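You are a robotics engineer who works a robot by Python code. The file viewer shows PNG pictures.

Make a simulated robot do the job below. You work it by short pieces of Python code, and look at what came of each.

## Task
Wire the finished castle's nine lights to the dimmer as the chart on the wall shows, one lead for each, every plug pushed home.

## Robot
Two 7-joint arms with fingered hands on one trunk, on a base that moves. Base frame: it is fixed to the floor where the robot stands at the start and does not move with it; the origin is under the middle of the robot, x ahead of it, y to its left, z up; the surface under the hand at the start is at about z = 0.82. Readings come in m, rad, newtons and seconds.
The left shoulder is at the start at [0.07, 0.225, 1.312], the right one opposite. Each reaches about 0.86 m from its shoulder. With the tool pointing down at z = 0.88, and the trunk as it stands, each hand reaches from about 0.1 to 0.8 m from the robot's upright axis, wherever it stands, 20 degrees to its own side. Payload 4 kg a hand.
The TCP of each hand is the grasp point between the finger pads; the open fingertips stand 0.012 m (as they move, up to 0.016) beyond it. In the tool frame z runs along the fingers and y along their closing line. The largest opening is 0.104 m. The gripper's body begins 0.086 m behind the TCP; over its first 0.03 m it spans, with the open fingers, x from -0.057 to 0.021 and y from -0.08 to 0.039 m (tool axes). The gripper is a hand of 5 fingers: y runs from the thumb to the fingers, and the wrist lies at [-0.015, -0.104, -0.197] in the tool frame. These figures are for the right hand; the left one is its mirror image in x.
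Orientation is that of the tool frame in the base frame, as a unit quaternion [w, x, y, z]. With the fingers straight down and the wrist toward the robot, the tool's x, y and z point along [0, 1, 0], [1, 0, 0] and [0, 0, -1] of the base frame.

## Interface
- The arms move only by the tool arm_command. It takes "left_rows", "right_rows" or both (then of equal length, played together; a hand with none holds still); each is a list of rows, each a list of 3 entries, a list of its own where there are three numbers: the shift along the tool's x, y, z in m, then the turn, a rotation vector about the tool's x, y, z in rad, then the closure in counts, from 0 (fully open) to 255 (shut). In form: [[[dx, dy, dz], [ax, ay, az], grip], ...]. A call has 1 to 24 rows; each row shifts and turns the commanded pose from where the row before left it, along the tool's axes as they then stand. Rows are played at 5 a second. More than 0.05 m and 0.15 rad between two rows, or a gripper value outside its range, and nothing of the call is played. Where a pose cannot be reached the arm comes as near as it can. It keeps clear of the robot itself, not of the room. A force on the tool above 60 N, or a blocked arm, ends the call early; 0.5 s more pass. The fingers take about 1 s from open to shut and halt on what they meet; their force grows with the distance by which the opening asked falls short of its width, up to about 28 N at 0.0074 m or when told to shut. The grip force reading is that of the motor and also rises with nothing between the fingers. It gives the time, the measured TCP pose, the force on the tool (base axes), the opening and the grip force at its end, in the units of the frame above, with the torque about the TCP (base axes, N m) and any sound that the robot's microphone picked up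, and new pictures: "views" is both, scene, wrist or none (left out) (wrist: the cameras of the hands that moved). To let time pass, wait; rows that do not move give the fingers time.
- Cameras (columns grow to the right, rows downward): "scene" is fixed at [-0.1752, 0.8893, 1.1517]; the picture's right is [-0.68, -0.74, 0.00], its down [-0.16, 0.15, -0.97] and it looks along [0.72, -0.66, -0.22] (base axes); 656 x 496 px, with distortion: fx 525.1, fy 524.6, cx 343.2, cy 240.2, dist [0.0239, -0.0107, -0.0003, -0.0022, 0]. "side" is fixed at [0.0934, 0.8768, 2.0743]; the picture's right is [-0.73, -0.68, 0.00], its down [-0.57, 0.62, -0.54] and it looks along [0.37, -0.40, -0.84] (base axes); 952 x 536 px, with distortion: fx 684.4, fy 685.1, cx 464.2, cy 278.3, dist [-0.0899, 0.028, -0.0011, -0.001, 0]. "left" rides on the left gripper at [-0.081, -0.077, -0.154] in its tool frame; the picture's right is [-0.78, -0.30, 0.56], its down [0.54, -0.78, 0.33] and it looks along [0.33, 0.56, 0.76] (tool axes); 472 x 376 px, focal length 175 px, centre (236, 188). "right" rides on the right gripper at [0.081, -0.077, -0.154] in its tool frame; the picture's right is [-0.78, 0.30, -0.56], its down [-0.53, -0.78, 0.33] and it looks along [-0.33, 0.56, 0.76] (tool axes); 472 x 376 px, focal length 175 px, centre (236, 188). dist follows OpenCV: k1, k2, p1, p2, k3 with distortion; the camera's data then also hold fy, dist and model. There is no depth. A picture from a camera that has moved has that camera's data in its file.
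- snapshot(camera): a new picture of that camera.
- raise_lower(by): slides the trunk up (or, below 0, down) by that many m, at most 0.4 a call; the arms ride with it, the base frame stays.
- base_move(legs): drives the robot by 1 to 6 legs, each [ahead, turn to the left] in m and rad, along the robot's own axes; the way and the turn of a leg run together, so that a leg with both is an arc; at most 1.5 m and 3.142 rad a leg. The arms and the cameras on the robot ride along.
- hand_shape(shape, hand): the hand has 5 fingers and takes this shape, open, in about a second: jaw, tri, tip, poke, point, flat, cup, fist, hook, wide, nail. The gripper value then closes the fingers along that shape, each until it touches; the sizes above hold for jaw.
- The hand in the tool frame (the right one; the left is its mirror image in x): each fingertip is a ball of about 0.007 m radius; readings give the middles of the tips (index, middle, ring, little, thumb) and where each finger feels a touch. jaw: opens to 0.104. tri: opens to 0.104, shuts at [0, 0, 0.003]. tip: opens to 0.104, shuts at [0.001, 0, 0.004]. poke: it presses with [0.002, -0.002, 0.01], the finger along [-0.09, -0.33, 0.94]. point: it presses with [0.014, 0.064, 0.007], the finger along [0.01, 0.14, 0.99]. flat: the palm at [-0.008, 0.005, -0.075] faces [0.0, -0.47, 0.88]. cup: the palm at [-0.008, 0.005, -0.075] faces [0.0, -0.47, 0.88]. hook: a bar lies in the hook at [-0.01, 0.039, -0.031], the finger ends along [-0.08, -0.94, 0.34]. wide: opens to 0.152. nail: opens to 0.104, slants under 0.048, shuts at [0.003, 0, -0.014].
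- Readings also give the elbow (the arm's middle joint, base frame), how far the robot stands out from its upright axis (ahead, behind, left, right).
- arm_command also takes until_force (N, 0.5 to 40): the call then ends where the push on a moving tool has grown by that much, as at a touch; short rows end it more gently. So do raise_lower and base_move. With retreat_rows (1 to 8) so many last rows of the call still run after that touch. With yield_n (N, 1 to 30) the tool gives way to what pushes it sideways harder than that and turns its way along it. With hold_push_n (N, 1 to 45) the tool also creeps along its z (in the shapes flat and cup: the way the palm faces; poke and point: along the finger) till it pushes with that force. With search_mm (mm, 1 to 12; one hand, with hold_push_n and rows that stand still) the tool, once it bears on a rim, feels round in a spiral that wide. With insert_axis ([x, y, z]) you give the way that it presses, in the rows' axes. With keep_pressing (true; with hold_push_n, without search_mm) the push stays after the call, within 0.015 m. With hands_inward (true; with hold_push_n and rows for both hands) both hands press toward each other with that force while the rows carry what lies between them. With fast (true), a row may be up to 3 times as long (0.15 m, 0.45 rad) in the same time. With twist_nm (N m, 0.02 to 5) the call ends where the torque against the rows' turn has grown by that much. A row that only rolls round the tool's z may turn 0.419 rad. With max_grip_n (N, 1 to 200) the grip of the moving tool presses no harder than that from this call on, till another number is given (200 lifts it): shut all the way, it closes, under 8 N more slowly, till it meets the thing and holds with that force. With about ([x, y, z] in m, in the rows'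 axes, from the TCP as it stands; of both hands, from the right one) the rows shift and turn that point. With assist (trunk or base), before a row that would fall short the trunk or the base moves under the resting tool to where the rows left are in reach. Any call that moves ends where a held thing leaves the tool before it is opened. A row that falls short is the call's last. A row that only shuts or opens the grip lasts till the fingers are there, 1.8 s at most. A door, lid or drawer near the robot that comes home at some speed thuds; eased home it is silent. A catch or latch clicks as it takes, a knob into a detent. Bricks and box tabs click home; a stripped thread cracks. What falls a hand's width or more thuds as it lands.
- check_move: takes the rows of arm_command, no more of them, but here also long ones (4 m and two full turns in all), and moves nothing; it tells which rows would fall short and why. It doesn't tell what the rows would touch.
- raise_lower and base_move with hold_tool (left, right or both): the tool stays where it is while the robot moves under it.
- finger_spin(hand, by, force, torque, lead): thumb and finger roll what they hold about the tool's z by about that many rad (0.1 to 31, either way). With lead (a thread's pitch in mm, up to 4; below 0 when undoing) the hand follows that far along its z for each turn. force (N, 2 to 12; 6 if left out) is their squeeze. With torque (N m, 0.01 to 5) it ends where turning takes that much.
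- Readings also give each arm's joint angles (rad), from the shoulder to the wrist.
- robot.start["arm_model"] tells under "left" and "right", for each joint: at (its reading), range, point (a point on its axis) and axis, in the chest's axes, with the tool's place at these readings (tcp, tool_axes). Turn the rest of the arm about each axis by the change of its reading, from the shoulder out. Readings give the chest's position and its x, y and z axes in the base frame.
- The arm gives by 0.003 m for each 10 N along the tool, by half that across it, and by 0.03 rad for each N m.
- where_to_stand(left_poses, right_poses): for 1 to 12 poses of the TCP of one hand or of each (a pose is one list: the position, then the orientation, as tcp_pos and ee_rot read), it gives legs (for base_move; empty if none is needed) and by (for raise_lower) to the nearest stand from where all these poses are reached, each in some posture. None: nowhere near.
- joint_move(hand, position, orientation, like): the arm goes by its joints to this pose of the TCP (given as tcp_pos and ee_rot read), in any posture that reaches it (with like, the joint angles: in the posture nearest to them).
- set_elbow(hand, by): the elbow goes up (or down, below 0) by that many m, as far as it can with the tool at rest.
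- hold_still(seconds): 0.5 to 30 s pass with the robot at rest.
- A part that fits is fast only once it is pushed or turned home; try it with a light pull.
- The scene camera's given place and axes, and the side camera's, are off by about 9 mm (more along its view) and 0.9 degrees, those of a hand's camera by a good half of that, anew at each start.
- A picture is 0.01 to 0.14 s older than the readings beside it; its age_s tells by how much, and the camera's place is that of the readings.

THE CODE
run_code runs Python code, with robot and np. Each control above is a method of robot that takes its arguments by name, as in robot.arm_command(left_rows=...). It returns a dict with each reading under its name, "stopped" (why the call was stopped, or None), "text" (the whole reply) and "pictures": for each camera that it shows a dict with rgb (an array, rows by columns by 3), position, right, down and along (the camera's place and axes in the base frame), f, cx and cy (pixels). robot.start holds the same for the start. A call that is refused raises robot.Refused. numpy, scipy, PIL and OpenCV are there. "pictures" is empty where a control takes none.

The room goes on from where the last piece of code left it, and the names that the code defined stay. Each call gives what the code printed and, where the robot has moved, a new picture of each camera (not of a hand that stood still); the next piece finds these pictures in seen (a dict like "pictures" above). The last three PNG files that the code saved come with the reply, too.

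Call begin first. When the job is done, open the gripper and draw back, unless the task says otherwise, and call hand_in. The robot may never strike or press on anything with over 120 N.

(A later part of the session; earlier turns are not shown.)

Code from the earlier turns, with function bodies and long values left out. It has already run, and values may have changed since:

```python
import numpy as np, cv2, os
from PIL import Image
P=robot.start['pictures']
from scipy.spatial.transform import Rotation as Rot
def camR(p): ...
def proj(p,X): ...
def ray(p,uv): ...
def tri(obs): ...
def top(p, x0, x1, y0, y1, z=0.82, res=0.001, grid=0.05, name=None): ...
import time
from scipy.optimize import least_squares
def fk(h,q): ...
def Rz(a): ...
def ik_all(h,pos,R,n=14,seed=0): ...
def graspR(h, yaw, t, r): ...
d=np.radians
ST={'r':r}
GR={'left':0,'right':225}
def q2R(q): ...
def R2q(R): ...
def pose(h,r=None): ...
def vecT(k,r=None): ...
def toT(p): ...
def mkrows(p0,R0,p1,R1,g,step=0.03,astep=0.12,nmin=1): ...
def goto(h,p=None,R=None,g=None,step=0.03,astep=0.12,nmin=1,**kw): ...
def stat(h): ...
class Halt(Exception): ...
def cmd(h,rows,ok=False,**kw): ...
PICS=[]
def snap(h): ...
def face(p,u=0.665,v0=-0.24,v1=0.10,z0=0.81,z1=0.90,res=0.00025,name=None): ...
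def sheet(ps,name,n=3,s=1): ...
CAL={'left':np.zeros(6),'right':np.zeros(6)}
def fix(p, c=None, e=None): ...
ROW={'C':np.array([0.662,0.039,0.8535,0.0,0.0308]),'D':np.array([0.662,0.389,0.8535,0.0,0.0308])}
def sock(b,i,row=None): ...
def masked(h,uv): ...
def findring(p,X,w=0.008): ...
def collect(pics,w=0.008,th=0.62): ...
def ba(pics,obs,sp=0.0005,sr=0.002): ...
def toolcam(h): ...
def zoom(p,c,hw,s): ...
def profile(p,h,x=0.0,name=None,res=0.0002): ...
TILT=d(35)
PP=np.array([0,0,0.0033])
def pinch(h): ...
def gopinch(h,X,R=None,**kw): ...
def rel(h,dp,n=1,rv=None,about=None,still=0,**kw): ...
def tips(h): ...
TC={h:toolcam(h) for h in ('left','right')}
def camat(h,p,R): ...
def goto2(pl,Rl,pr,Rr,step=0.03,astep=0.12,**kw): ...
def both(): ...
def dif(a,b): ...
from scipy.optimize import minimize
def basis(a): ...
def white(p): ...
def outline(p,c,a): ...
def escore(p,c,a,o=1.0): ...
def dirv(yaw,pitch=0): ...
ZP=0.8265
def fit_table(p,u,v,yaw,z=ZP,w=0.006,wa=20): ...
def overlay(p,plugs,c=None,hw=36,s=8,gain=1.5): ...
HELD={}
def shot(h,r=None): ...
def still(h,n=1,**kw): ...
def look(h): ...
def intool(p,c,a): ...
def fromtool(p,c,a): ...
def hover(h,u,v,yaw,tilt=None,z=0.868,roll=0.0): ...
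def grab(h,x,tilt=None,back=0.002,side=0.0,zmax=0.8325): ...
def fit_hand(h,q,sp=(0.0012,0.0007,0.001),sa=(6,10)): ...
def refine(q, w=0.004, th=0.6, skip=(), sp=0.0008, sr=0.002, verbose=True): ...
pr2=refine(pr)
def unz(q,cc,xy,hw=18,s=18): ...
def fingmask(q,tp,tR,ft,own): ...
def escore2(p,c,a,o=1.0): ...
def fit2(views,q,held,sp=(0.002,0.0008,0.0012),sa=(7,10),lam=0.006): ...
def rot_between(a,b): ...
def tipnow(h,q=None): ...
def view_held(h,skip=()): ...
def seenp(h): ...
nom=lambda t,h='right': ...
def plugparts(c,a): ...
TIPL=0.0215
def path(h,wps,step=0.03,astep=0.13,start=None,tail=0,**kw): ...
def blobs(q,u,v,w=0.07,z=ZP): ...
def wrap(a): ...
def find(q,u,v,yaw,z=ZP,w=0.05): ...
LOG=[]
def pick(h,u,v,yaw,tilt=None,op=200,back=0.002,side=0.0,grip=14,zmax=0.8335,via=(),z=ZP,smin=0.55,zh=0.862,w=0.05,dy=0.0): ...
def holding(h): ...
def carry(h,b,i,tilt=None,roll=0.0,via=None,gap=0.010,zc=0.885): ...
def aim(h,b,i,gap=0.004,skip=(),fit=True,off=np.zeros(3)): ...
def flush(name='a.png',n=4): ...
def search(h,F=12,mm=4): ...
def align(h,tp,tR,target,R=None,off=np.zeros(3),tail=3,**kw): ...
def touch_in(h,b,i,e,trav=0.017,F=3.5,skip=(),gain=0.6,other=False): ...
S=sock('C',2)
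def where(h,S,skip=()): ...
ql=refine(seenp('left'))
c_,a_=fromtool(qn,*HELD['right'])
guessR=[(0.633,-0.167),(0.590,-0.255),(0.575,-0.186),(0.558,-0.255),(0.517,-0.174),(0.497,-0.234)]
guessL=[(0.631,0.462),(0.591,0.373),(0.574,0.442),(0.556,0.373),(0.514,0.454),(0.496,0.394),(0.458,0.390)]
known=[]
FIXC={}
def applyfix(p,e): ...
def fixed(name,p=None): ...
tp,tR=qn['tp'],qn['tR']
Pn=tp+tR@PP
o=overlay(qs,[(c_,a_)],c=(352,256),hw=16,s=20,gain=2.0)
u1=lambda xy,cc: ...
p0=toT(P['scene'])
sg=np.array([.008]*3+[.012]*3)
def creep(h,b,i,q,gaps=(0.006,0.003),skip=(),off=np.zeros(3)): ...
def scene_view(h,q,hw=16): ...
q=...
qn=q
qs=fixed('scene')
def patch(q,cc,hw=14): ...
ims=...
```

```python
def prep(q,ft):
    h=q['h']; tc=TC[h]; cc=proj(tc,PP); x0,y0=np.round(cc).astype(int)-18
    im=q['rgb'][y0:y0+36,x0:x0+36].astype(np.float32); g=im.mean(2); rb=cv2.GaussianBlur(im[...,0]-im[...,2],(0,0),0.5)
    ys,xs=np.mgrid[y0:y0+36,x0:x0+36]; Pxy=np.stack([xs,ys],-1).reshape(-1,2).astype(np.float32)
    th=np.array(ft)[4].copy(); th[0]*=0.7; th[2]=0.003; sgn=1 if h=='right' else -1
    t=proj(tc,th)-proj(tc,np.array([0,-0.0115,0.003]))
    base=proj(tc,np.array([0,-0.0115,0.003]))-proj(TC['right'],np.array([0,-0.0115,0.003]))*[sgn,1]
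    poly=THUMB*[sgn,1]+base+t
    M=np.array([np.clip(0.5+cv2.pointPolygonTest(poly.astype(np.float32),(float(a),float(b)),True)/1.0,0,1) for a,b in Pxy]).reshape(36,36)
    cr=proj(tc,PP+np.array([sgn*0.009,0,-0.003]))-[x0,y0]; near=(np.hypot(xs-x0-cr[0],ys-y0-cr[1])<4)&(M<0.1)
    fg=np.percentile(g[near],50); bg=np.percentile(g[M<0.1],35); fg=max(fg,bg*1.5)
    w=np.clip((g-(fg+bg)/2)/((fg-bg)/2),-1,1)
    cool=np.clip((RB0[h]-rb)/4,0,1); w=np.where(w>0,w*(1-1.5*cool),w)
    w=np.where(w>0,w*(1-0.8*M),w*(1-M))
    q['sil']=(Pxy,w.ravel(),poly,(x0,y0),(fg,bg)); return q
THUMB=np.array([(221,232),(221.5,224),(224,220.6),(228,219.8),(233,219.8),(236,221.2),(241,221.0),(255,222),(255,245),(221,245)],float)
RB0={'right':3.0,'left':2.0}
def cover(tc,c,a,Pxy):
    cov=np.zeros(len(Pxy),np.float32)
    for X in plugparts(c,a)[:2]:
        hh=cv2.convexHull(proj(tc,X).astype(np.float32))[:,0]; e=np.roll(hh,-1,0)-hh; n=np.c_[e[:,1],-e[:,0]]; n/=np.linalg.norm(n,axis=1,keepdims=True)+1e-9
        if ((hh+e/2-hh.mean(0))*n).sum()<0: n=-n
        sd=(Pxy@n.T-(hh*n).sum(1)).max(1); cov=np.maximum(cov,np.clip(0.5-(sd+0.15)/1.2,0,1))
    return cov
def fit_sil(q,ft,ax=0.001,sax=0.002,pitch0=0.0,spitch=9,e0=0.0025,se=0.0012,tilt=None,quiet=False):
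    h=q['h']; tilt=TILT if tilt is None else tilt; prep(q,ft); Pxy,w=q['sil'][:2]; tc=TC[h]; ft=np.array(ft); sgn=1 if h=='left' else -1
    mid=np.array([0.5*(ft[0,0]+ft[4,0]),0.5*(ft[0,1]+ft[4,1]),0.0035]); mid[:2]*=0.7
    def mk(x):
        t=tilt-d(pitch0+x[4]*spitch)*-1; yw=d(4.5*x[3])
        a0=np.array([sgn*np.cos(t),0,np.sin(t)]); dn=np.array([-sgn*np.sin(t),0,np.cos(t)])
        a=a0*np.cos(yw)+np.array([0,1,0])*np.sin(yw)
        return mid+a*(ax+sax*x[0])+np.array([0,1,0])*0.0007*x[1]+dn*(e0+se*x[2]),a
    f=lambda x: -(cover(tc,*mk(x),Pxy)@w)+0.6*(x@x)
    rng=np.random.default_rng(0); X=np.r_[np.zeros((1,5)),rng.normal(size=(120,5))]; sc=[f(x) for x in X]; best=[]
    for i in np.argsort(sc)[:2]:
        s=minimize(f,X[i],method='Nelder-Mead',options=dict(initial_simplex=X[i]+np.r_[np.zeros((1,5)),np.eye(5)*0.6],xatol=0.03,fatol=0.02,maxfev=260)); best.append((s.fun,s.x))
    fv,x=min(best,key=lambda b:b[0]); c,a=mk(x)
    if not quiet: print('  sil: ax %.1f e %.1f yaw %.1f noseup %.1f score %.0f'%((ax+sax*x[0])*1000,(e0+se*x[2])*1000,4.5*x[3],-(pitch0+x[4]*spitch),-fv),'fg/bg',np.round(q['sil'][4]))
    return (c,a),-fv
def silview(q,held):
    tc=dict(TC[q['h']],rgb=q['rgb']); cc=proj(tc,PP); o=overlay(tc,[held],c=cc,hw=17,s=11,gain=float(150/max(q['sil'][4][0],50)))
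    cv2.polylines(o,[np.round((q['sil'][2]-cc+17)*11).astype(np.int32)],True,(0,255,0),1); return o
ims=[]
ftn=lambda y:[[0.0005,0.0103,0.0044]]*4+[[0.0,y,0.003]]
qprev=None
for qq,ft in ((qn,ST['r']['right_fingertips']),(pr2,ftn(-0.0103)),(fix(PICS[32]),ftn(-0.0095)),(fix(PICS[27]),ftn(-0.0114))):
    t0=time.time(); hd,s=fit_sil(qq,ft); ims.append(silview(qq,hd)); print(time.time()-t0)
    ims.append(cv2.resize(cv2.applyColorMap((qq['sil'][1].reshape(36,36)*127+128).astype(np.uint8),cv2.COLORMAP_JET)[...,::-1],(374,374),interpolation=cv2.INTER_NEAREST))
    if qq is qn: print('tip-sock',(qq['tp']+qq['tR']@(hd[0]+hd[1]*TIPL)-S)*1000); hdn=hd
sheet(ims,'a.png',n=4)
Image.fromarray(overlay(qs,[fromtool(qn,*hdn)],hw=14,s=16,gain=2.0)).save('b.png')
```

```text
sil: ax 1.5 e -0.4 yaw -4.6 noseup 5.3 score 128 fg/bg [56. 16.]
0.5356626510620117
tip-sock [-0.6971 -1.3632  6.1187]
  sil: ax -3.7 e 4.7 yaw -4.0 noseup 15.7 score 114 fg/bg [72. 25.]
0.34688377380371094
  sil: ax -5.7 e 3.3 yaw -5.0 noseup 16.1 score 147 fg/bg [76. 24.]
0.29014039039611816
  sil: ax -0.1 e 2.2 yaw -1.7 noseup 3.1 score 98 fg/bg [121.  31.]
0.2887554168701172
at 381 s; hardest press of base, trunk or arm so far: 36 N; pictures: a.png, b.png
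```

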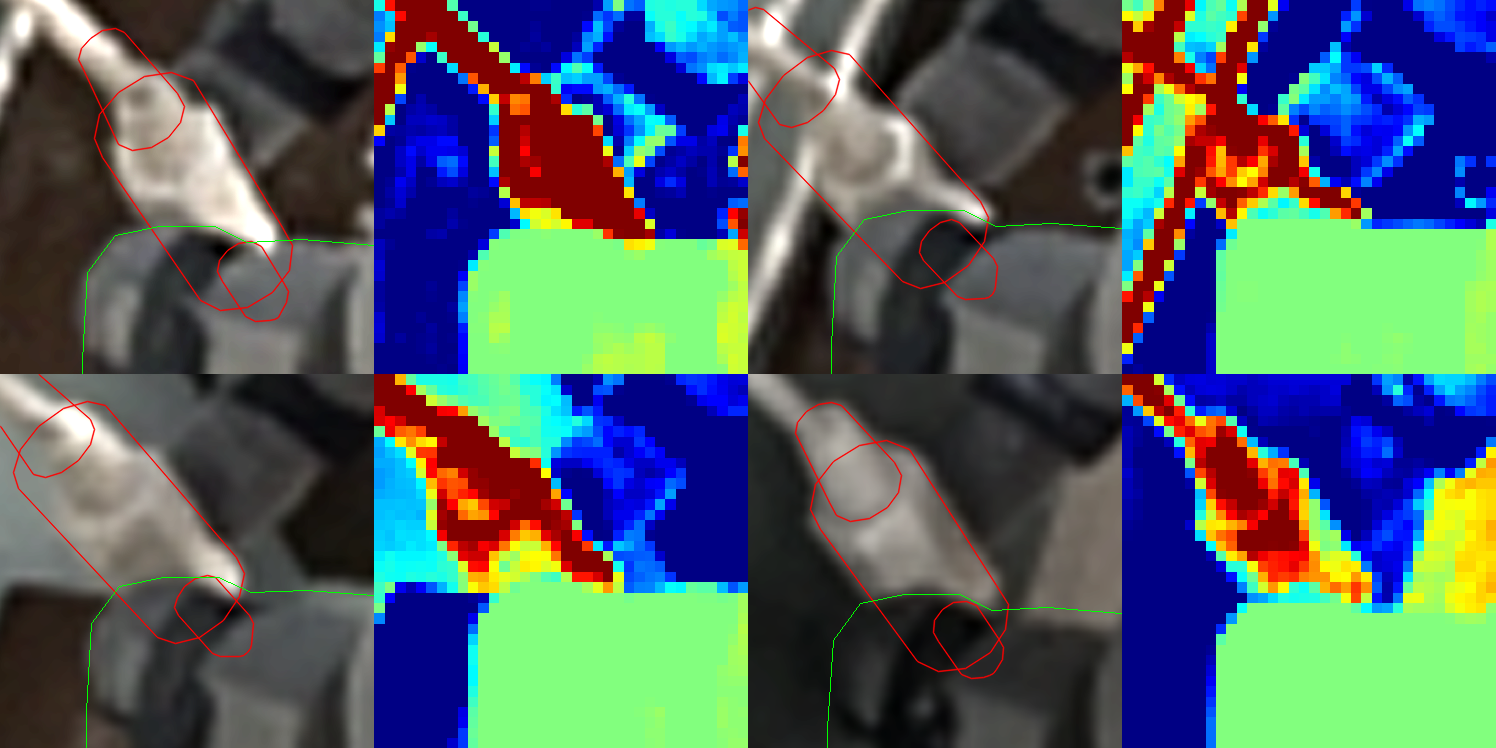

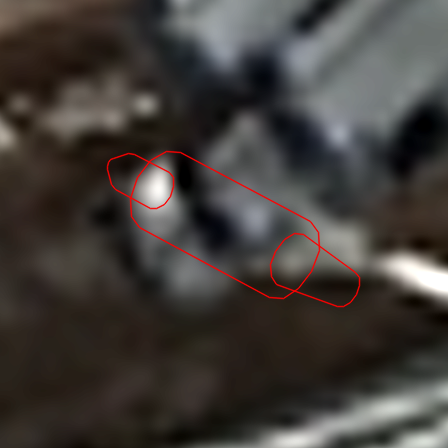

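```python
def cablecov(p0,th,Pxy,wd=1.9):
    dv=np.array([np.cos(th),np.sin(th)]); r=Pxy-p0; t=np.clip(r@dv,0,60); ds=np.linalg.norm(r-t[:,None]*dv,axis=1)
    return np.clip(0.5-(ds-wd-t*0.02)/1.2,0,1)
def fit_sil(q,ft,ax=0.001,sax=0.002,up0=0.0,spitch=6,e0=0.0025,se=0.0012,tilt=None,quiet=False,syaw=5):
    h=q['h']; tilt=TILT if tilt is None else tilt; prep(q,ft); Pxy,w=q['sil'][:2]; tc=TC[h]; ft=np.array(ft); sgn=1 if h=='left' else -1
    keep=(w!=0)&(np.linalg.norm(Pxy-proj(tc,PP),axis=1)<19); Pxy=Pxy[keep]; w=w[keep]
    mid=np.array([0.5*(ft[0,0]+ft[4,0]),0.5*(ft[0,1]+ft[4,1]),0.0035]); mid[:2]*=0.7
    def mk(x):
        t=tilt-d(up0+x[4]*spitch); yw=d(syaw*x[3])
        a0=np.array([sgn*np.cos(t),0,np.sin(t)]); dn=np.array([-sgn*np.sin(t),0,np.cos(t)])
        a=a0*np.cos(yw)+np.array([0,1,0])*np.sin(yw)
        return mid+a*(ax+sax*x[0])+np.array([0,1,0])*0.0007*x[1]+dn*(e0+se*x[2]),a
    def f(x):
        c,a=mk(x); uv=proj(tc,[c-a*0.0228,c]); dv=uv[0]-uv[1]
        return -(np.maximum(cover(tc,c,a,Pxy),cablecov(uv[0],np.arctan2(dv[1],dv[0])+0.4*x[5],Pxy))@w)+0.7*(x@x)
    rng=np.random.default_rng(0); X=np.r_[np.zeros((1,6)),rng.normal(size=(200,6))*1.1]; sc=[f(x) for x in X]; best=[]
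    for i in np.argsort(sc)[:3]:
        s=minimize(f,X[i],method='Nelder-Mead',options=dict(initial_simplex=X[i]+np.r_[np.zeros((1,6)),np.eye(6)*0.6],xatol=0.03,fatol=0.02,maxfev=300)); best.append((s.fun,s.x))
    fv,x=min(best,key=lambda b:b[0]); c,a=mk(x)
    if not quiet: print('  sil: ax %.1f e %.1f yaw %.1f noseup %.1f score %.0f'%((ax+sax*x[0])*1000,(e0+se*x[2])*1000,syaw*x[3],(up0+x[4]*spitch),-fv),'fg/bg',np.round(q['sil'][4]))
    return (c,a),-fv
ims=[]
for qq,ft in ((qn,ST['r']['right_fingertips']),(pr2,ftn(-0.0103)),(fix(PICS[32]),ftn(-0.0095)),(fix(PICS[27]),ftn(-0.0114))):
    hd,s=fit_sil(qq,ft); ims.append(silview(qq,hd))
r=rel('right',(-0.004,0,0),n=2,still=4,max_grip_n=13,views='wrist'); tips('right')
qn=refine(fix(shot('right'))); qs=fixed('scene',toT(robot.snapshot(camera='scene')['pictures']['scene']))
hdn,s=fit_sil(qn,r['right_fingertips'],up0=-6,e0=0.0015); print('tip-sock',(qn['tp']+qn['tR']@(hdn[0]+hdn[1]*TIPL)-S)*1000, qn['tR']@hdn[1])
ims+=[silview(qn,hdn),np.clip(zoom(qn,proj(TC['right'],PP),17,11)[0]*2.0,0,255).astype(np.uint8),overlay(qs,[fromtool(qn,*hdn)],c=(352,256),hw=17,s=11,gain=2.0),np.clip(zoom(qs,(352,256),17,11)[0]*2.0,0,255).astype(np.uint8)]
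sheet(ims,'a.png',n=4)
```

```text
sil: ax 2.2 e -0.8 yaw 2.3 noseup -3.9 score 145 fg/bg [56. 16.]
  sil: ax -2.3 e 4.7 yaw 2.9 noseup 8.4 score 97 fg/bg [72. 25.]
  sil: ax -2.9 e 3.0 yaw -1.2 noseup 6.7 score 129 fg/bg [76. 24.]
  sil: ax 0.0 e 2.2 yaw 0.3 noseup 1.0 score 99 fg/bg [121.  31.]
  tips [ 0.0007  0.0101  0.005  -0.0008 -0.0114  0.004 ] w 0.0 gf 6.0 touch [[0.0003, 0.0066, 0.0047], None, None, None, [-0.0004, -0.0054, 0.0046]] F [-0.2  1.2 -0.1]
rings [('C', 4), ('C', 5), ('C', 6)] shift mm [0.  0.8 0.6] res 0.27
  sil: ax 1.4 e -0.7 yaw 3.2 noseup -6.5 score 148 fg/bg [56. 19.]
tip-sock [-3.0181  1.1001  3.4666] [0.9995 0.0143 0.0279]
at 389 s; hardest press of base, trunk or arm so far: 36 N; pictures: scene, right, side, a.png
```

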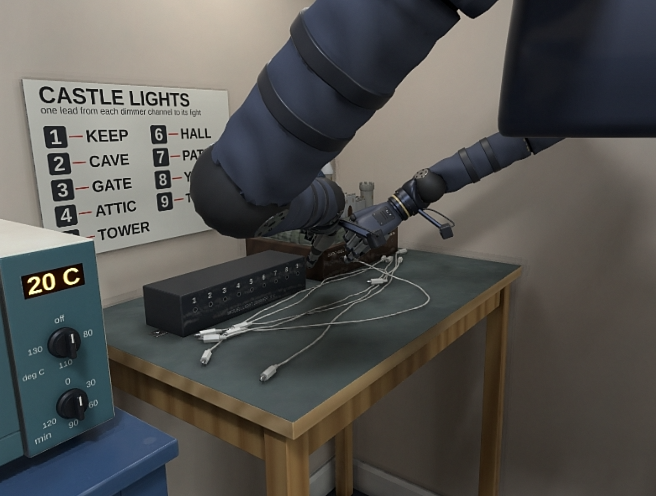

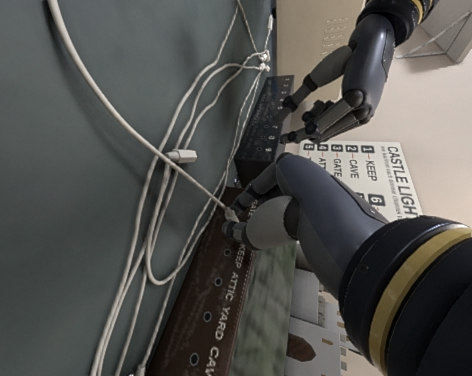

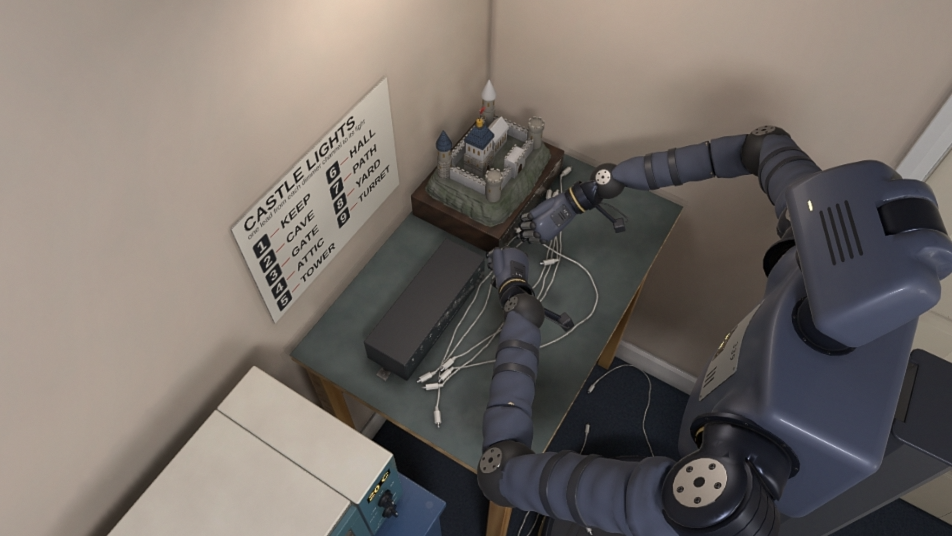

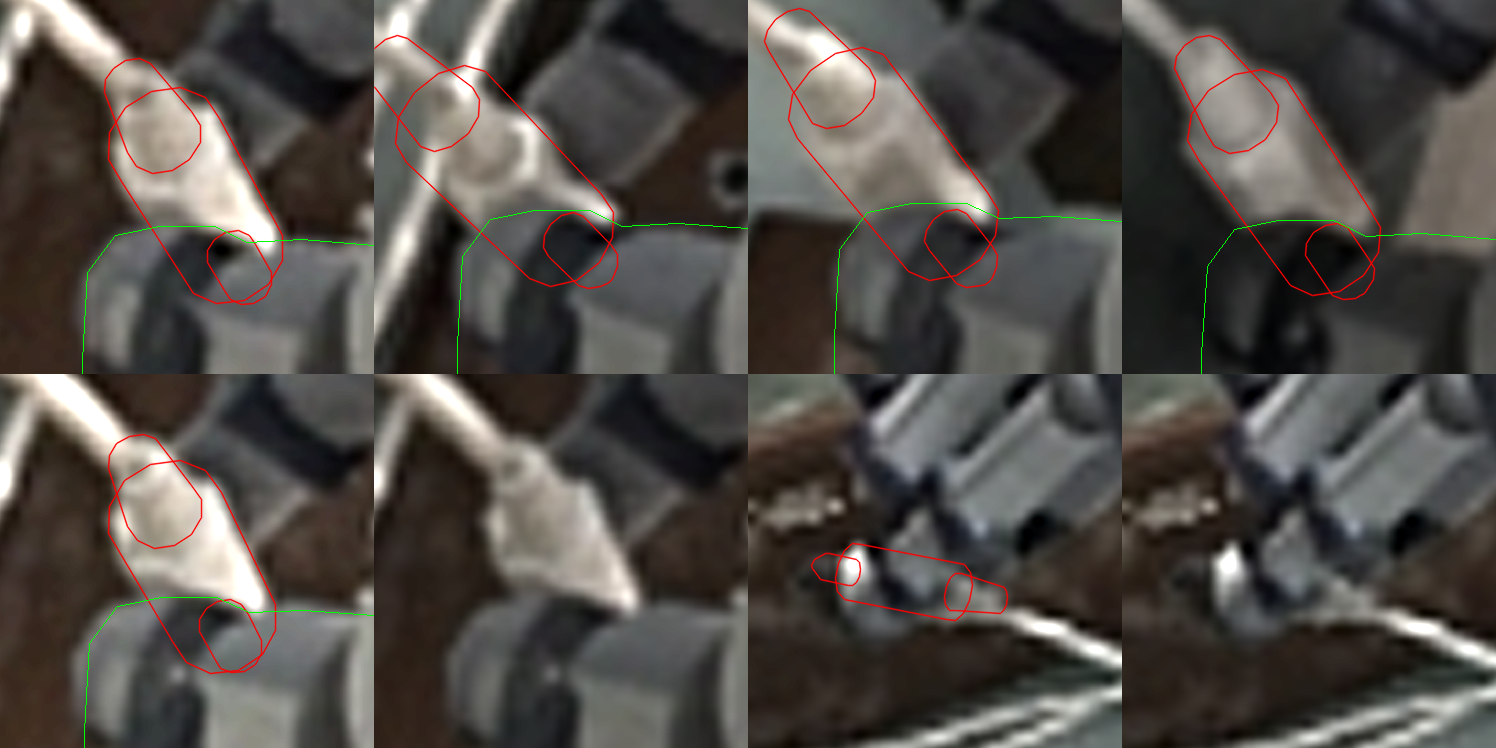

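```python
HELD['right']=hdn
def overlay(p,plugs,c=None,hw=36,s=8,gain=1.5):
    c=proj(p,plugs[0][0]) if c is None else c
    im,m=zoom(p,c,hw,s); im=np.clip(im.astype(np.float32)*gain,0,255).astype(np.uint8)
    for (cc,a),col in zip(plugs,[(255,0,0),(0,255,255),(255,255,0)]*5):
        for X in plugparts(cc,a):
            h=cv2.convexHull(m(proj(p,X)).astype(np.float32)); cv2.polylines(im,[np.round(h).astype(np.int32)],True,col,1,cv2.LINE_AA)
    return im
def report(h,S,skip=(),scene=False):
    q=refine(fix(shot(h)),verbose=False,skip=skip); e=tipnow(h,q)-S; print('t',ST['r']['clock'],'tip-sock',np.round(e*1000,1))
    LOG.append(overlay(q,[fromtool(q,*HELD[h])],c=proj(TC[h],PP),hw=17,s=11,gain=2))
    if scene: scene_view(h,q)
    return q,e
try:
    e=tipnow('right',qn)-S
    r=rel('right',(-0.003,-e[1],-e[2]),n=2,views='wrist'); q=refine(fix(shot('right')),verbose=False); print(np.round((tipnow('right',q)-S)*1000,1))
    q,e=creep('right','C',2,q,gaps=(0.004,0.002))
    r=rel('right',(0.014,-e[1]*0.5,-e[2]*0.5),n=10,until_force=3,ok=True,views='wrist'); tips('right')
    q,e=report('right',S,scene=True)
    if e[0]>0.003:
        r=rel('right',(0.010,0,0),n=10,until_force=8,ok=True,views='wrist'); tips('right'); q,e=report('right',S,scene=True)
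finally: flush(n=4)
```

```text
[-6.2 -1.7  0.7]
  creep [-5.4  0.6  0.7]
  creep [-2.3 -1.6 -1.9]
STOPPED right stopped in row 6 (right hand): the force on the tool changed by as much as was asked; the commanded pose now lies on the row's line, as far along as the tool got
  tips [ 0.003   0.0102  0.005  -0.0008 -0.0113  0.0034] w 0.0 gf 9.6 touch [[0.0012, 0.0063, 0.0049], None, None, None, [-0.0016, -0.0058, 0.003]] F [-0.6 -0.7  0.6]
t 399.5 tip-sock [ 1.5 -1.3 -2.2]
at 401 s; hardest press of base, trunk or arm so far: 36 N; pictures: scene, right, side, a.png
```

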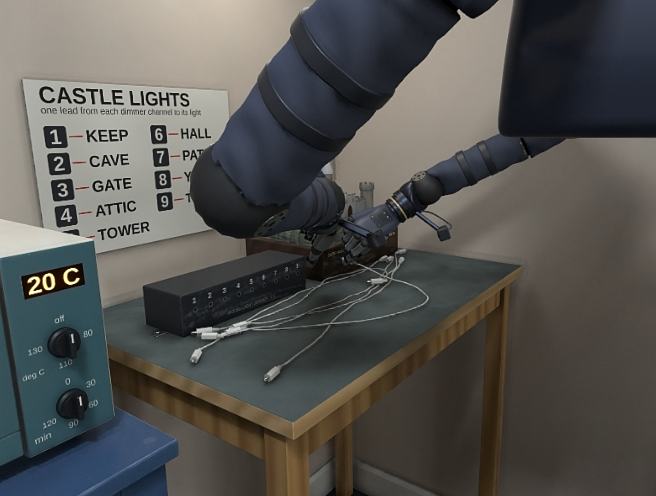

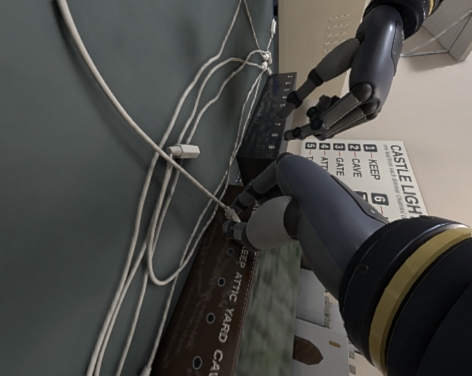

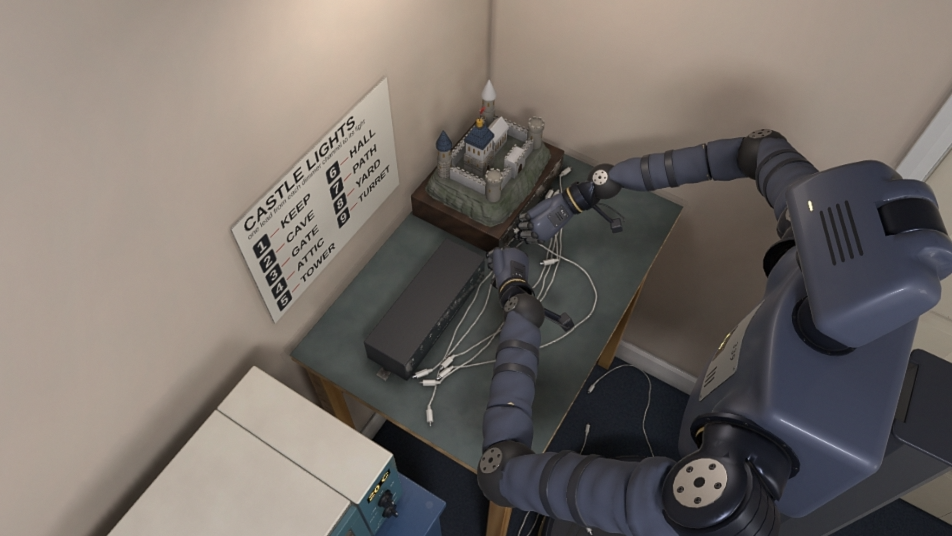

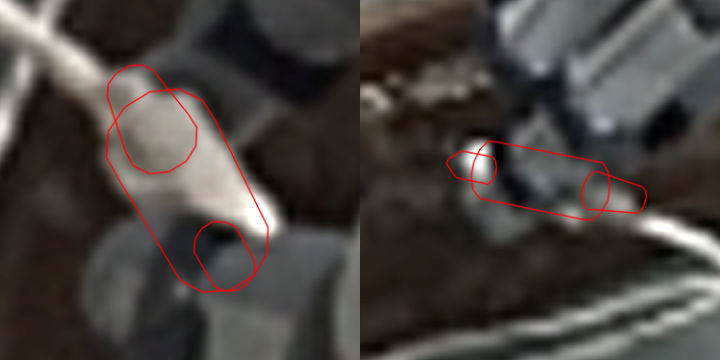

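```python
def push(h,F,dp=(0,0,0),n=2,still=6,**kw):
    R=pose(h)[1]; ax=(R.T@[1,0,0]).tolist(); dp=np.array(dp,float)
    rows=([[(R.T@dp/n).tolist(),[0,0,0],GR[h]]]*n if dp.any() else [])+[[[0,0,0],[0,0,0],GR[h]]]*still
    r=cmd(h,rows,hold_push_n=F,insert_axis=ax,ok=True,views='wrist',**kw); tips(h)
    if h+'_mean force' in r: print('  mean F',vecT(h+'_mean force'))
    return r
try:
    r=push('right',3,(0,0.0013,0.0022)); q,e=report('right',S,scene=True)
    if e[0]>0.0035 and holding('right'):
        r=push('right',7,still=6); q,e=report('right',S,scene=True)
finally: flush(n=4)
```

```text
tips [ 0.0022  0.0081  0.0052  0.     -0.0111  0.0038] w 0.0 gf 13.0 touch [[0.0006, 0.0053, 0.0051], None, None, None, [-0.0001, -0.0058, 0.0025]] F [-3.1 -0.1 -0.7]
  mean F [-2.6221  0.8206 -0.64  ]
t 407.4 tip-sock [ 2.3 -0.4  0. ]
at 409 s; hardest press of base, trunk or arm so far: 36 N; pictures: scene, right, side, a.png
```

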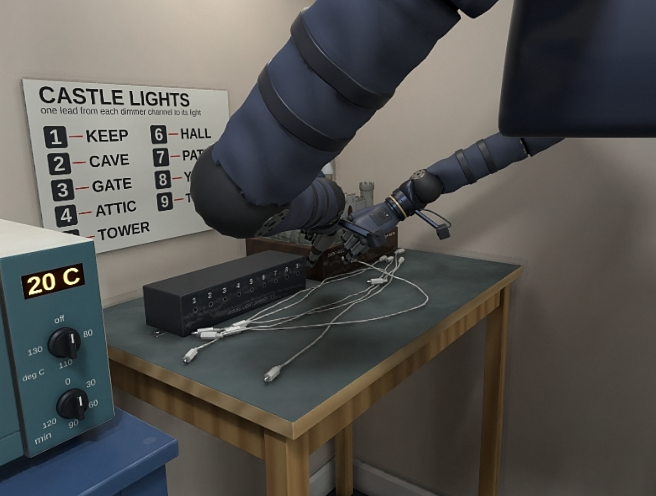

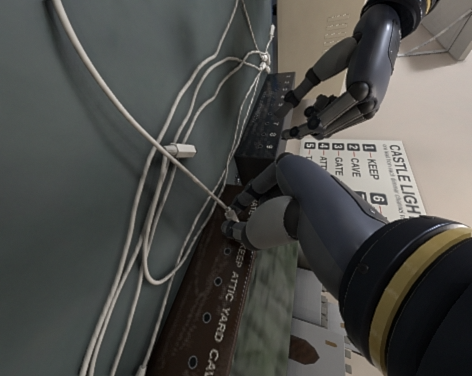

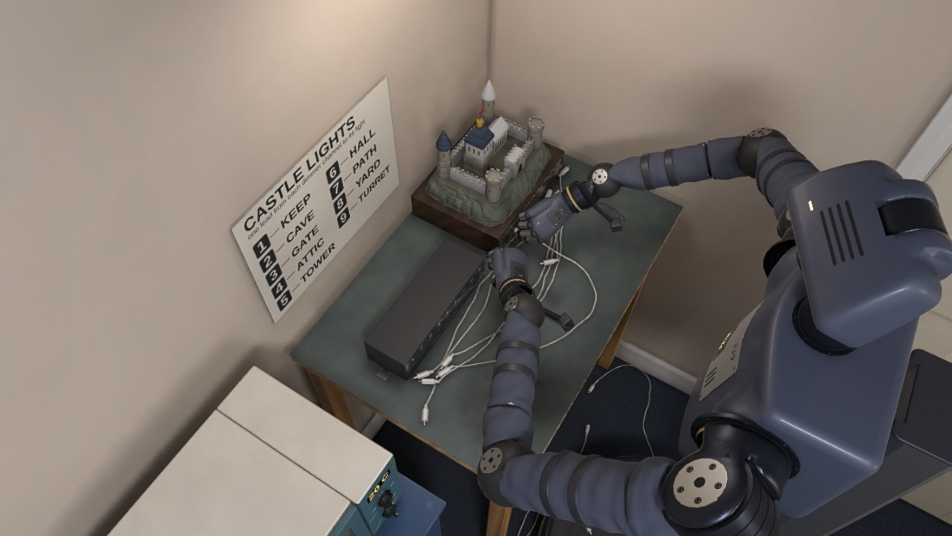

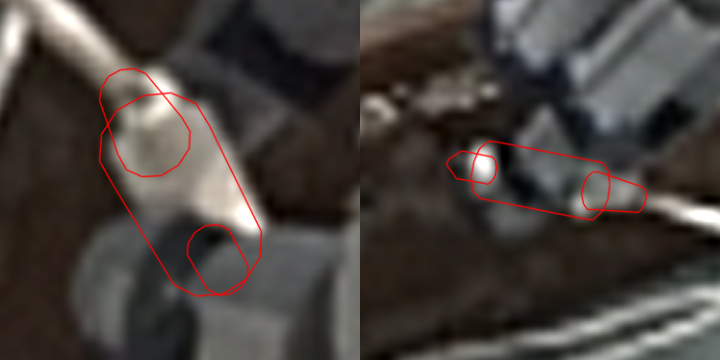

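```python
try:
    r=push('right',6,(0,0.001,-0.0003),n=1,still=7); q,e=report('right',S,scene=True)
    LOG.append(np.clip(zoom(q,proj(TC['right'],PP),17,11)[0]*2.0,0,255).astype(np.uint8))
finally: flush(n=4)
```

```text
tips [ 0.0022  0.0081  0.0052  0.0023 -0.011   0.0034] w 0.0 gf 13.1 touch [[0.002, 0.004, 0.0055], None, None, None, [0.0002, -0.0055, 0.0026]] F [-4.4  0.9  0. ]
  mean F [-4.7771 -0.0577 -0.27  ]
t 415.4 tip-sock [4.6 1.1 1.9]
at 417 s; hardest press of base, trunk or arm so far: 36 N; pictures: scene, side, a.png
```

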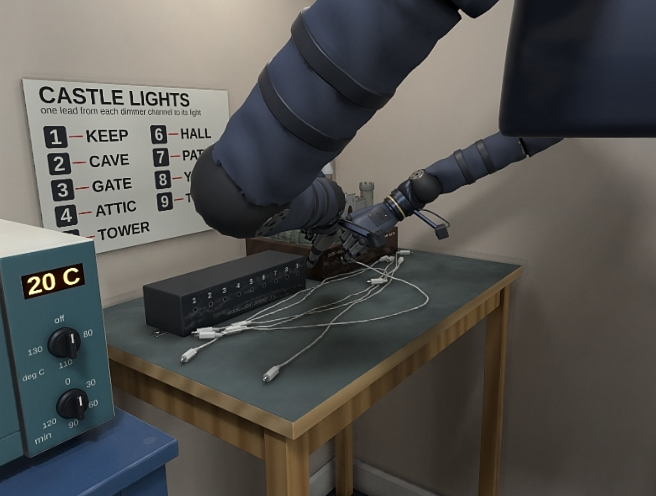

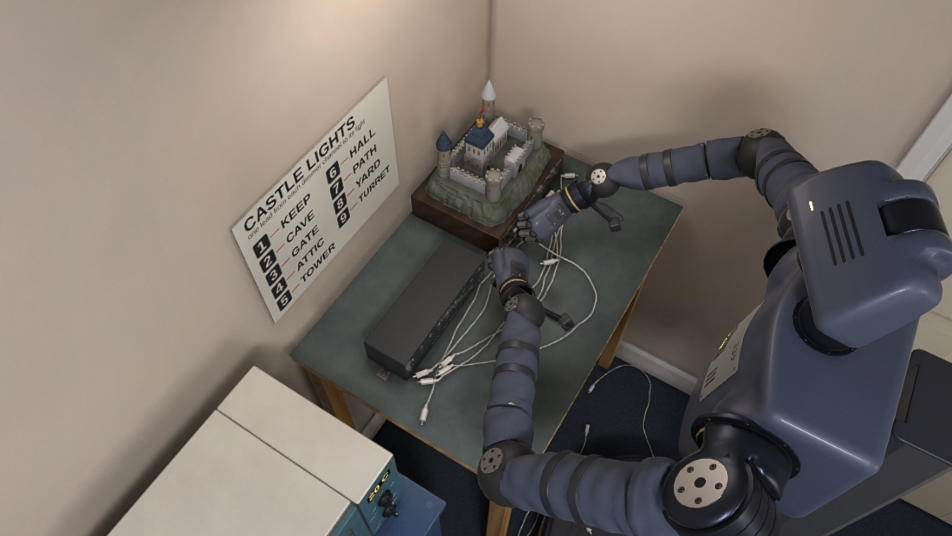

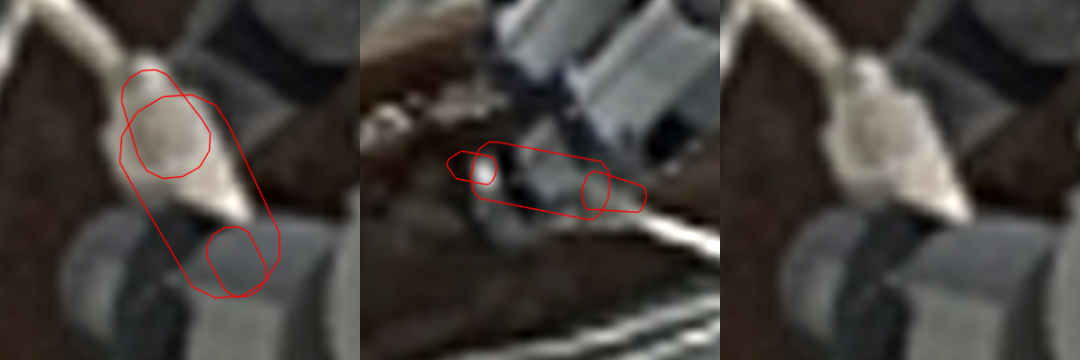

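```python
for h in('left','right'):
    pos=np.array([p['tR'].T@(p['position']-p['tp']) for p in PICS if p.get('h')==h])
    Rs=Rot.from_matrix([p['tR'].T@camR(p).T for p in PICS if p.get('h')==h]); Rm=Rs.mean()
    print(h,len(pos),pos.mean(0)*1000,pos.std(0)*1000,(Rm.inv()*Rs).as_rotvec().std(0)*1000, (TC[h]['position']-CAL[h][:3])*1000)
    print(np.round(pos*1000,1)[:8].tolist())
p=shot('right'); print(p['tR'].T@(p['position']-p['tp'])*1000)
```

```text
left 17 [ -81.7697  -76.9722 -154.0707] [0.9943 0.6011 0.7786] [1.8059 1.7708 1.263 ] [ -82.0063  -76.3449 -154.2026]
[[-80.8, -76.3, -154.0], [-80.1, -76.1, -154.7], [-81.5, -77.1, -153.3], [-80.1, -78.0, -152.8], [-80.8, -78.0, -154.4], [-82.9, -77.1, -154.5], [-80.8, -75.8, -154.8], [-81.6, -77.5, -154.0]]
right 26 [  80.7112  -76.3758 -155.2882] [0.8495 0.6264 0.9151] [1.3757 0.9093 1.3793] [  78.6653  -77.3362 -153.3189]
[[79.9, -76.5, -156.0], [79.9, -76.5, -154.9], [79.5, -76.4, -155.3], [79.9, -75.9, -154.9], [80.9, -77.9, -154.9], [79.7, -76.0, -156.0], [81.1, -75.7, -157.0], [81.8, -77.2, -156.6]]
[  80.7436  -76.6111 -152.8603]
at 417 s; hardest press of base, trunk or arm so far: 36 N; pictures: none, as the robot has not moved
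```

```python
MNT={}
for h in('left','right'):
    ps=[p for p in PICS if p.get('h')==h]
    MNT[h]=(np.mean([p['tR'].T@(p['position']-p['tp']) for p in ps],0),Rot.from_matrix([p['tR'].T@camR(p).T for p in ps]).mean().as_matrix())
def norm(p,wc=0.5):
    # one consistent pose: blend of the TCP reading and the pose implied by the picture's camera data
    if 'h' not in p or p.get('normed'): return p
    m,M=MNT[p['h']]; Rc=Rot.from_matrix(camR(p).T).as_matrix()@M.T; pc=p['position']-Rc@m
    R=p['tR']@Rot.from_rotvec(wc*Rot.from_matrix(p['tR'].T@Rc).as_rotvec()).as_matrix(); t=p['tp']+wc*(pc-p['tp'])
    q=dict(p); q['tp'],q['tR']=t,R; q['position']=t+R@m; q['right'],q['down'],q['along']=(R@M).T; q['normed']=True; return q
base_obs=collect(PICS,0.004)
res_={}
for wc in (0.0,1.0,0.5):
    print('wc',wc); res_[wc]=ba([norm(p,wc) for p in PICS],base_obs,sp=0.0006,sr=0.0012)
```

```text
wc 0.0
n 172 med px 0.05336459516223613 rms 0.10240085323264951
L [ 0.0001 -0.0083 -0.0049  0.0017  0.0007 -0.0055] [0.0005 0.0005 0.0007 0.0021 0.0017 0.0015]
R [-0.0018 -0.0067 -0.0048 -0.0034 -0.0015 -0.0051] [0.0004 0.0004 0.0006 0.0016 0.0011 0.0014]
C [ 0.6616  0.0361  0.861  -0.0018  0.031 ] [0.0006 0.0004 0.0006 0.0019 0.0001]
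D [0.6605 0.3959 0.8612 0.0026 0.031 ] [0.0006 0.0005 0.0007 0.0021 0.0001]
E rms [0.0004 0.0007 0.0005 0.0004 0.0001 0.0002]
wc 1.0
n 172 med px 0.05662435656972775 rms 0.09916365646445016
L [-0.0003 -0.0082 -0.0053  0.0036  0.0026 -0.0067] [0.0006 0.0006 0.0007 0.0022 0.0017 0.0015]
R [-0.0016 -0.006  -0.0048 -0.003  -0.0016 -0.0049] [0.0004 0.0004 0.0006 0.0016 0.0011 0.0014]
C [ 0.662   0.0366  0.8609 -0.0016  0.031 ] [0.0005 0.0004 0.0006 0.0019 0.0001]
D [0.6607 0.3966 0.8612 0.0018 0.031 ] [0.0007 0.0006 0.0007 0.0023 0.0001]
E rms [0.0004 0.0006 0.0006 0.0004 0.0001 0.0002]
wc 0.5
n 172 med px 0.05292836266312406 rms 0.09740670755437389
L [-0.0001 -0.0083 -0.005   0.0027  0.0017 -0.006 ] [0.0006 0.0006 0.0007 0.0021 0.0016 0.0015]
R [-0.0017 -0.0064 -0.0048 -0.0032 -0.0015 -0.0049] [0.0004 0.0004 0.0006 0.0015 0.0011 0.0014]
C [ 0.6617  0.0363  0.8609 -0.0019  0.031 ] [0.0006 0.0004 0.0006 0.0019 0.0001]
D [0.6607 0.3962 0.8611 0.0021 0.031 ] [0.0007 0.0005 0.0007 0.0022 0.0001]
E rms [0.0004 0.0006 0.0005 0.0004 0.0001 0.0002]
at 417 s; hardest press of base, trunk or arm so far: 36 N; pictures: none, as the robot has not moved
```

```python
x=res_[0.5]; CAL['left'],CAL['right'],ROW['C'],ROW['D']=x[:6],x[6:12],x[12:17],x[17:22]
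_fix0=fix
def fix(p,c=None,e=None): return _fix0(norm(p),c,e)
def toolcam(h):
    p=fix([q for q in PICS if q.get('h')==h][-1]); q={k:p[k] for k in('f','cx','cy')}; R=p['tR']
    q['position']=R.T@(p['position']-p['tp'])
    for k in('right','down','along'): q[k]=R.T@p[k]
    return q
old=proj(TC['right'],np.array([0,-0.0115,0.003]))
TC={h:toolcam(h) for h in('left','right')}; print(TC['right']['position'],TC['left']['position'],old,proj(TC['right'],np.array([0,-0.0115,0.003])),proj(TC['right'],PP),proj(TC['left'],PP))
S=sock('C',2)
qn=refine(fix(shot('right')),sp=0.0006,sr=0.001); qs=fixed('scene'); ft=ST['r']['right_fingertips']
hdn,s=fit_sil(qn,ft,up0=-8,e0=0.0015,spitch=8); print('tip-sock',(qn['tp']+qn['tR']@(hdn[0]+hdn[1]*TIPL)-S)*1000, qn['tR']@hdn[1],'pinch-sock',(qn['tp']+qn['tR']@PP-S)*1000)
a1=silview(qn,hdn); tc=TC['right']; cc=proj(tc,PP)
for X in np.array(ft)[[0,4]]:
    cv2.circle(a1,tuple(((proj(tc,X)-cc+17)*11).astype(int).tolist()),int(0.007/((X-tc['position'])@tc['along'])*175*11),(255,255,0),1)
cv2.circle(a1,tuple(((proj(qn,S)-cc+17)*11).astype(int).tolist()),6,(0,255,255),2)
a2=overlay(qs,[fromtool(qn,*hdn)],c=(352,256),hw=17,s=11,gain=2.0); cv2.circle(a2,tuple(((proj(qs,S)-[335,239])*11).astype(int).tolist()),4,(0,255,255),1)
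sheet([a1,a2,np.clip(zoom(qs,(352,256),17,11)[0]*2.5,0,255).astype(np.uint8)],'a.png',n=3,s=1.25)
```

```text
[ 0.0791 -0.0828 -0.16  ] [-0.0819 -0.0852 -0.1591] [227.5791 225.8937] [227.9762 226.7024] [231.1444 217.5685] [237.6769 214.753 ]
rings [('C', 4), ('C', 5), ('C', 6)] shift mm [-0.1 -0.5 -0.4] res 0.14
  sil: ax 0.0 e -1.4 yaw 0.6 noseup -7.2 score 122 fg/bg [62. 17.]
tip-sock [ 3.2589  1.0897 -0.416 ] [ 0.9994 -0.0289  0.0168] pinch-sock [-17.1986   1.7682  -0.9951]
at 417 s; hardest press of base, trunk or arm so far: 36 N; pictures: a.png
```

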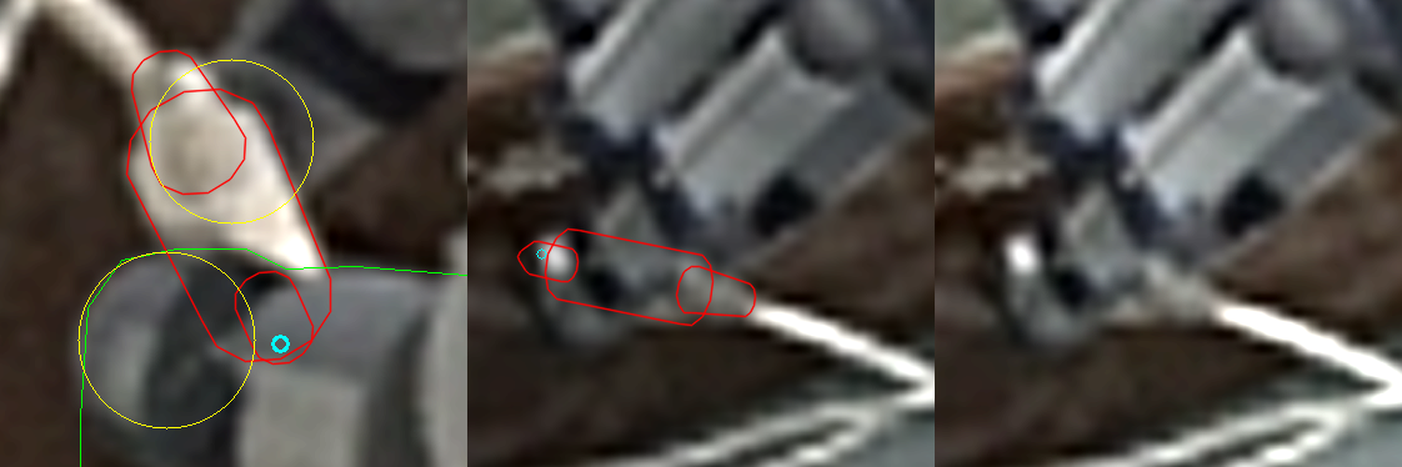

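```python
HELD['right']=hdn
def refine_(h,skip=()): return refine(fix(shot(h)),verbose=False,skip=skip,sp=0.0006,sr=0.001)
def report(h,S,skip=(),scene=False):
    q=refine_(h,skip); e=tipnow(h,q)-S; print('t',ST['r']['clock'],'tip-sock',np.round(e*1000,1),'pinch-sock',np.round((q['tp']+q['tR']@PP-S)*1000,1))
    LOG.append(overlay(q,[fromtool(q,*HELD[h])],c=proj(TC[h],PP),hw=17,s=11,gain=2))
    if scene: scene_view(h,q)
    return q,e
try:
    r=push('right',9,(0,-0.001,0.0003),n=1,still=8); q,e=report('right',S,scene=True)
finally: flush(n=4)
```

```text
tips [ 0.0022  0.0081  0.0052  0.0008 -0.0115  0.0037] w 0.0 gf 13.1 touch [[0.0018, 0.0049, 0.0051], None, None, None, [0.0002, -0.0065, 0.0025]] F [-9.5  0.3 -1.1]
  mean F [-7.6785  0.0529 -0.78  ]
t 423.5 tip-sock [ 5.6  0.6 -0.6] pinch-sock [-14.9   1.3  -1.2]
at 425 s; hardest press of base, trunk or arm so far: 36 N; pictures: scene, side, a.png
```

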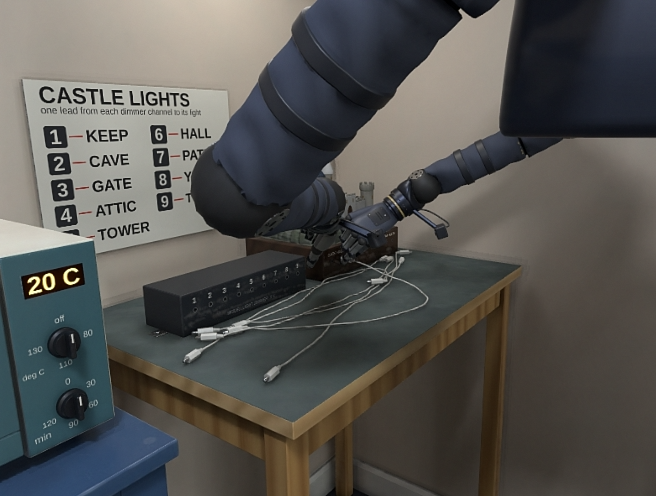

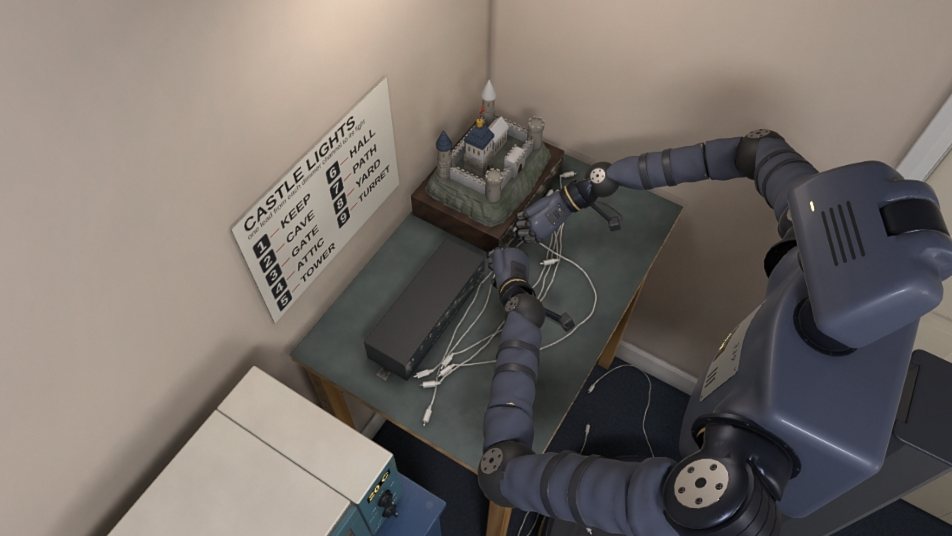

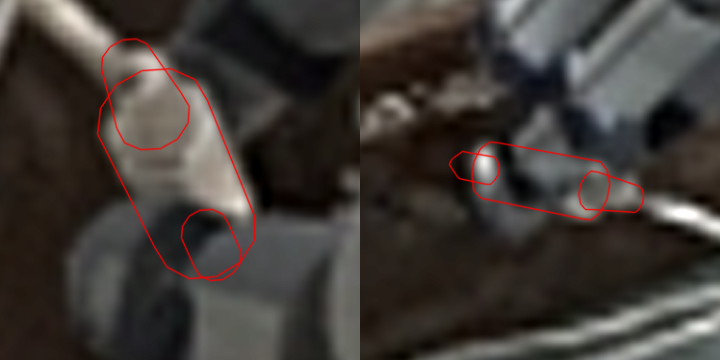

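```python
try:
    r=push('right',13,(0,-0.0005,0.0005),n=1,still=10); q,e=report('right',S,scene=True)
    if e[0]<0.009 and holding('right') and not r.get('heard'):
        r=push('right',16,still=8); q,e=report('right',S,scene=True)
finally: flush(n=4)
```

```text
>> heard snap
  tips [ 0.0022  0.0081  0.0052  0.0008 -0.0115  0.0037] w 0.0 gf 12.7 touch [[0.0025, 0.0048, 0.0053], None, None, None, [0.0009, -0.0063, 0.0031]] F [-12.9   0.7  -0.6]
  mean F [-10.9566  -0.1     -0.85  ]
t 432.0 tip-sock [10.4  0.1 -0.5] pinch-sock [-10.    0.8  -1. ]
at 433 s; hardest press of base, trunk or arm so far: 36 N; pictures: scene, right, side, a.png
```

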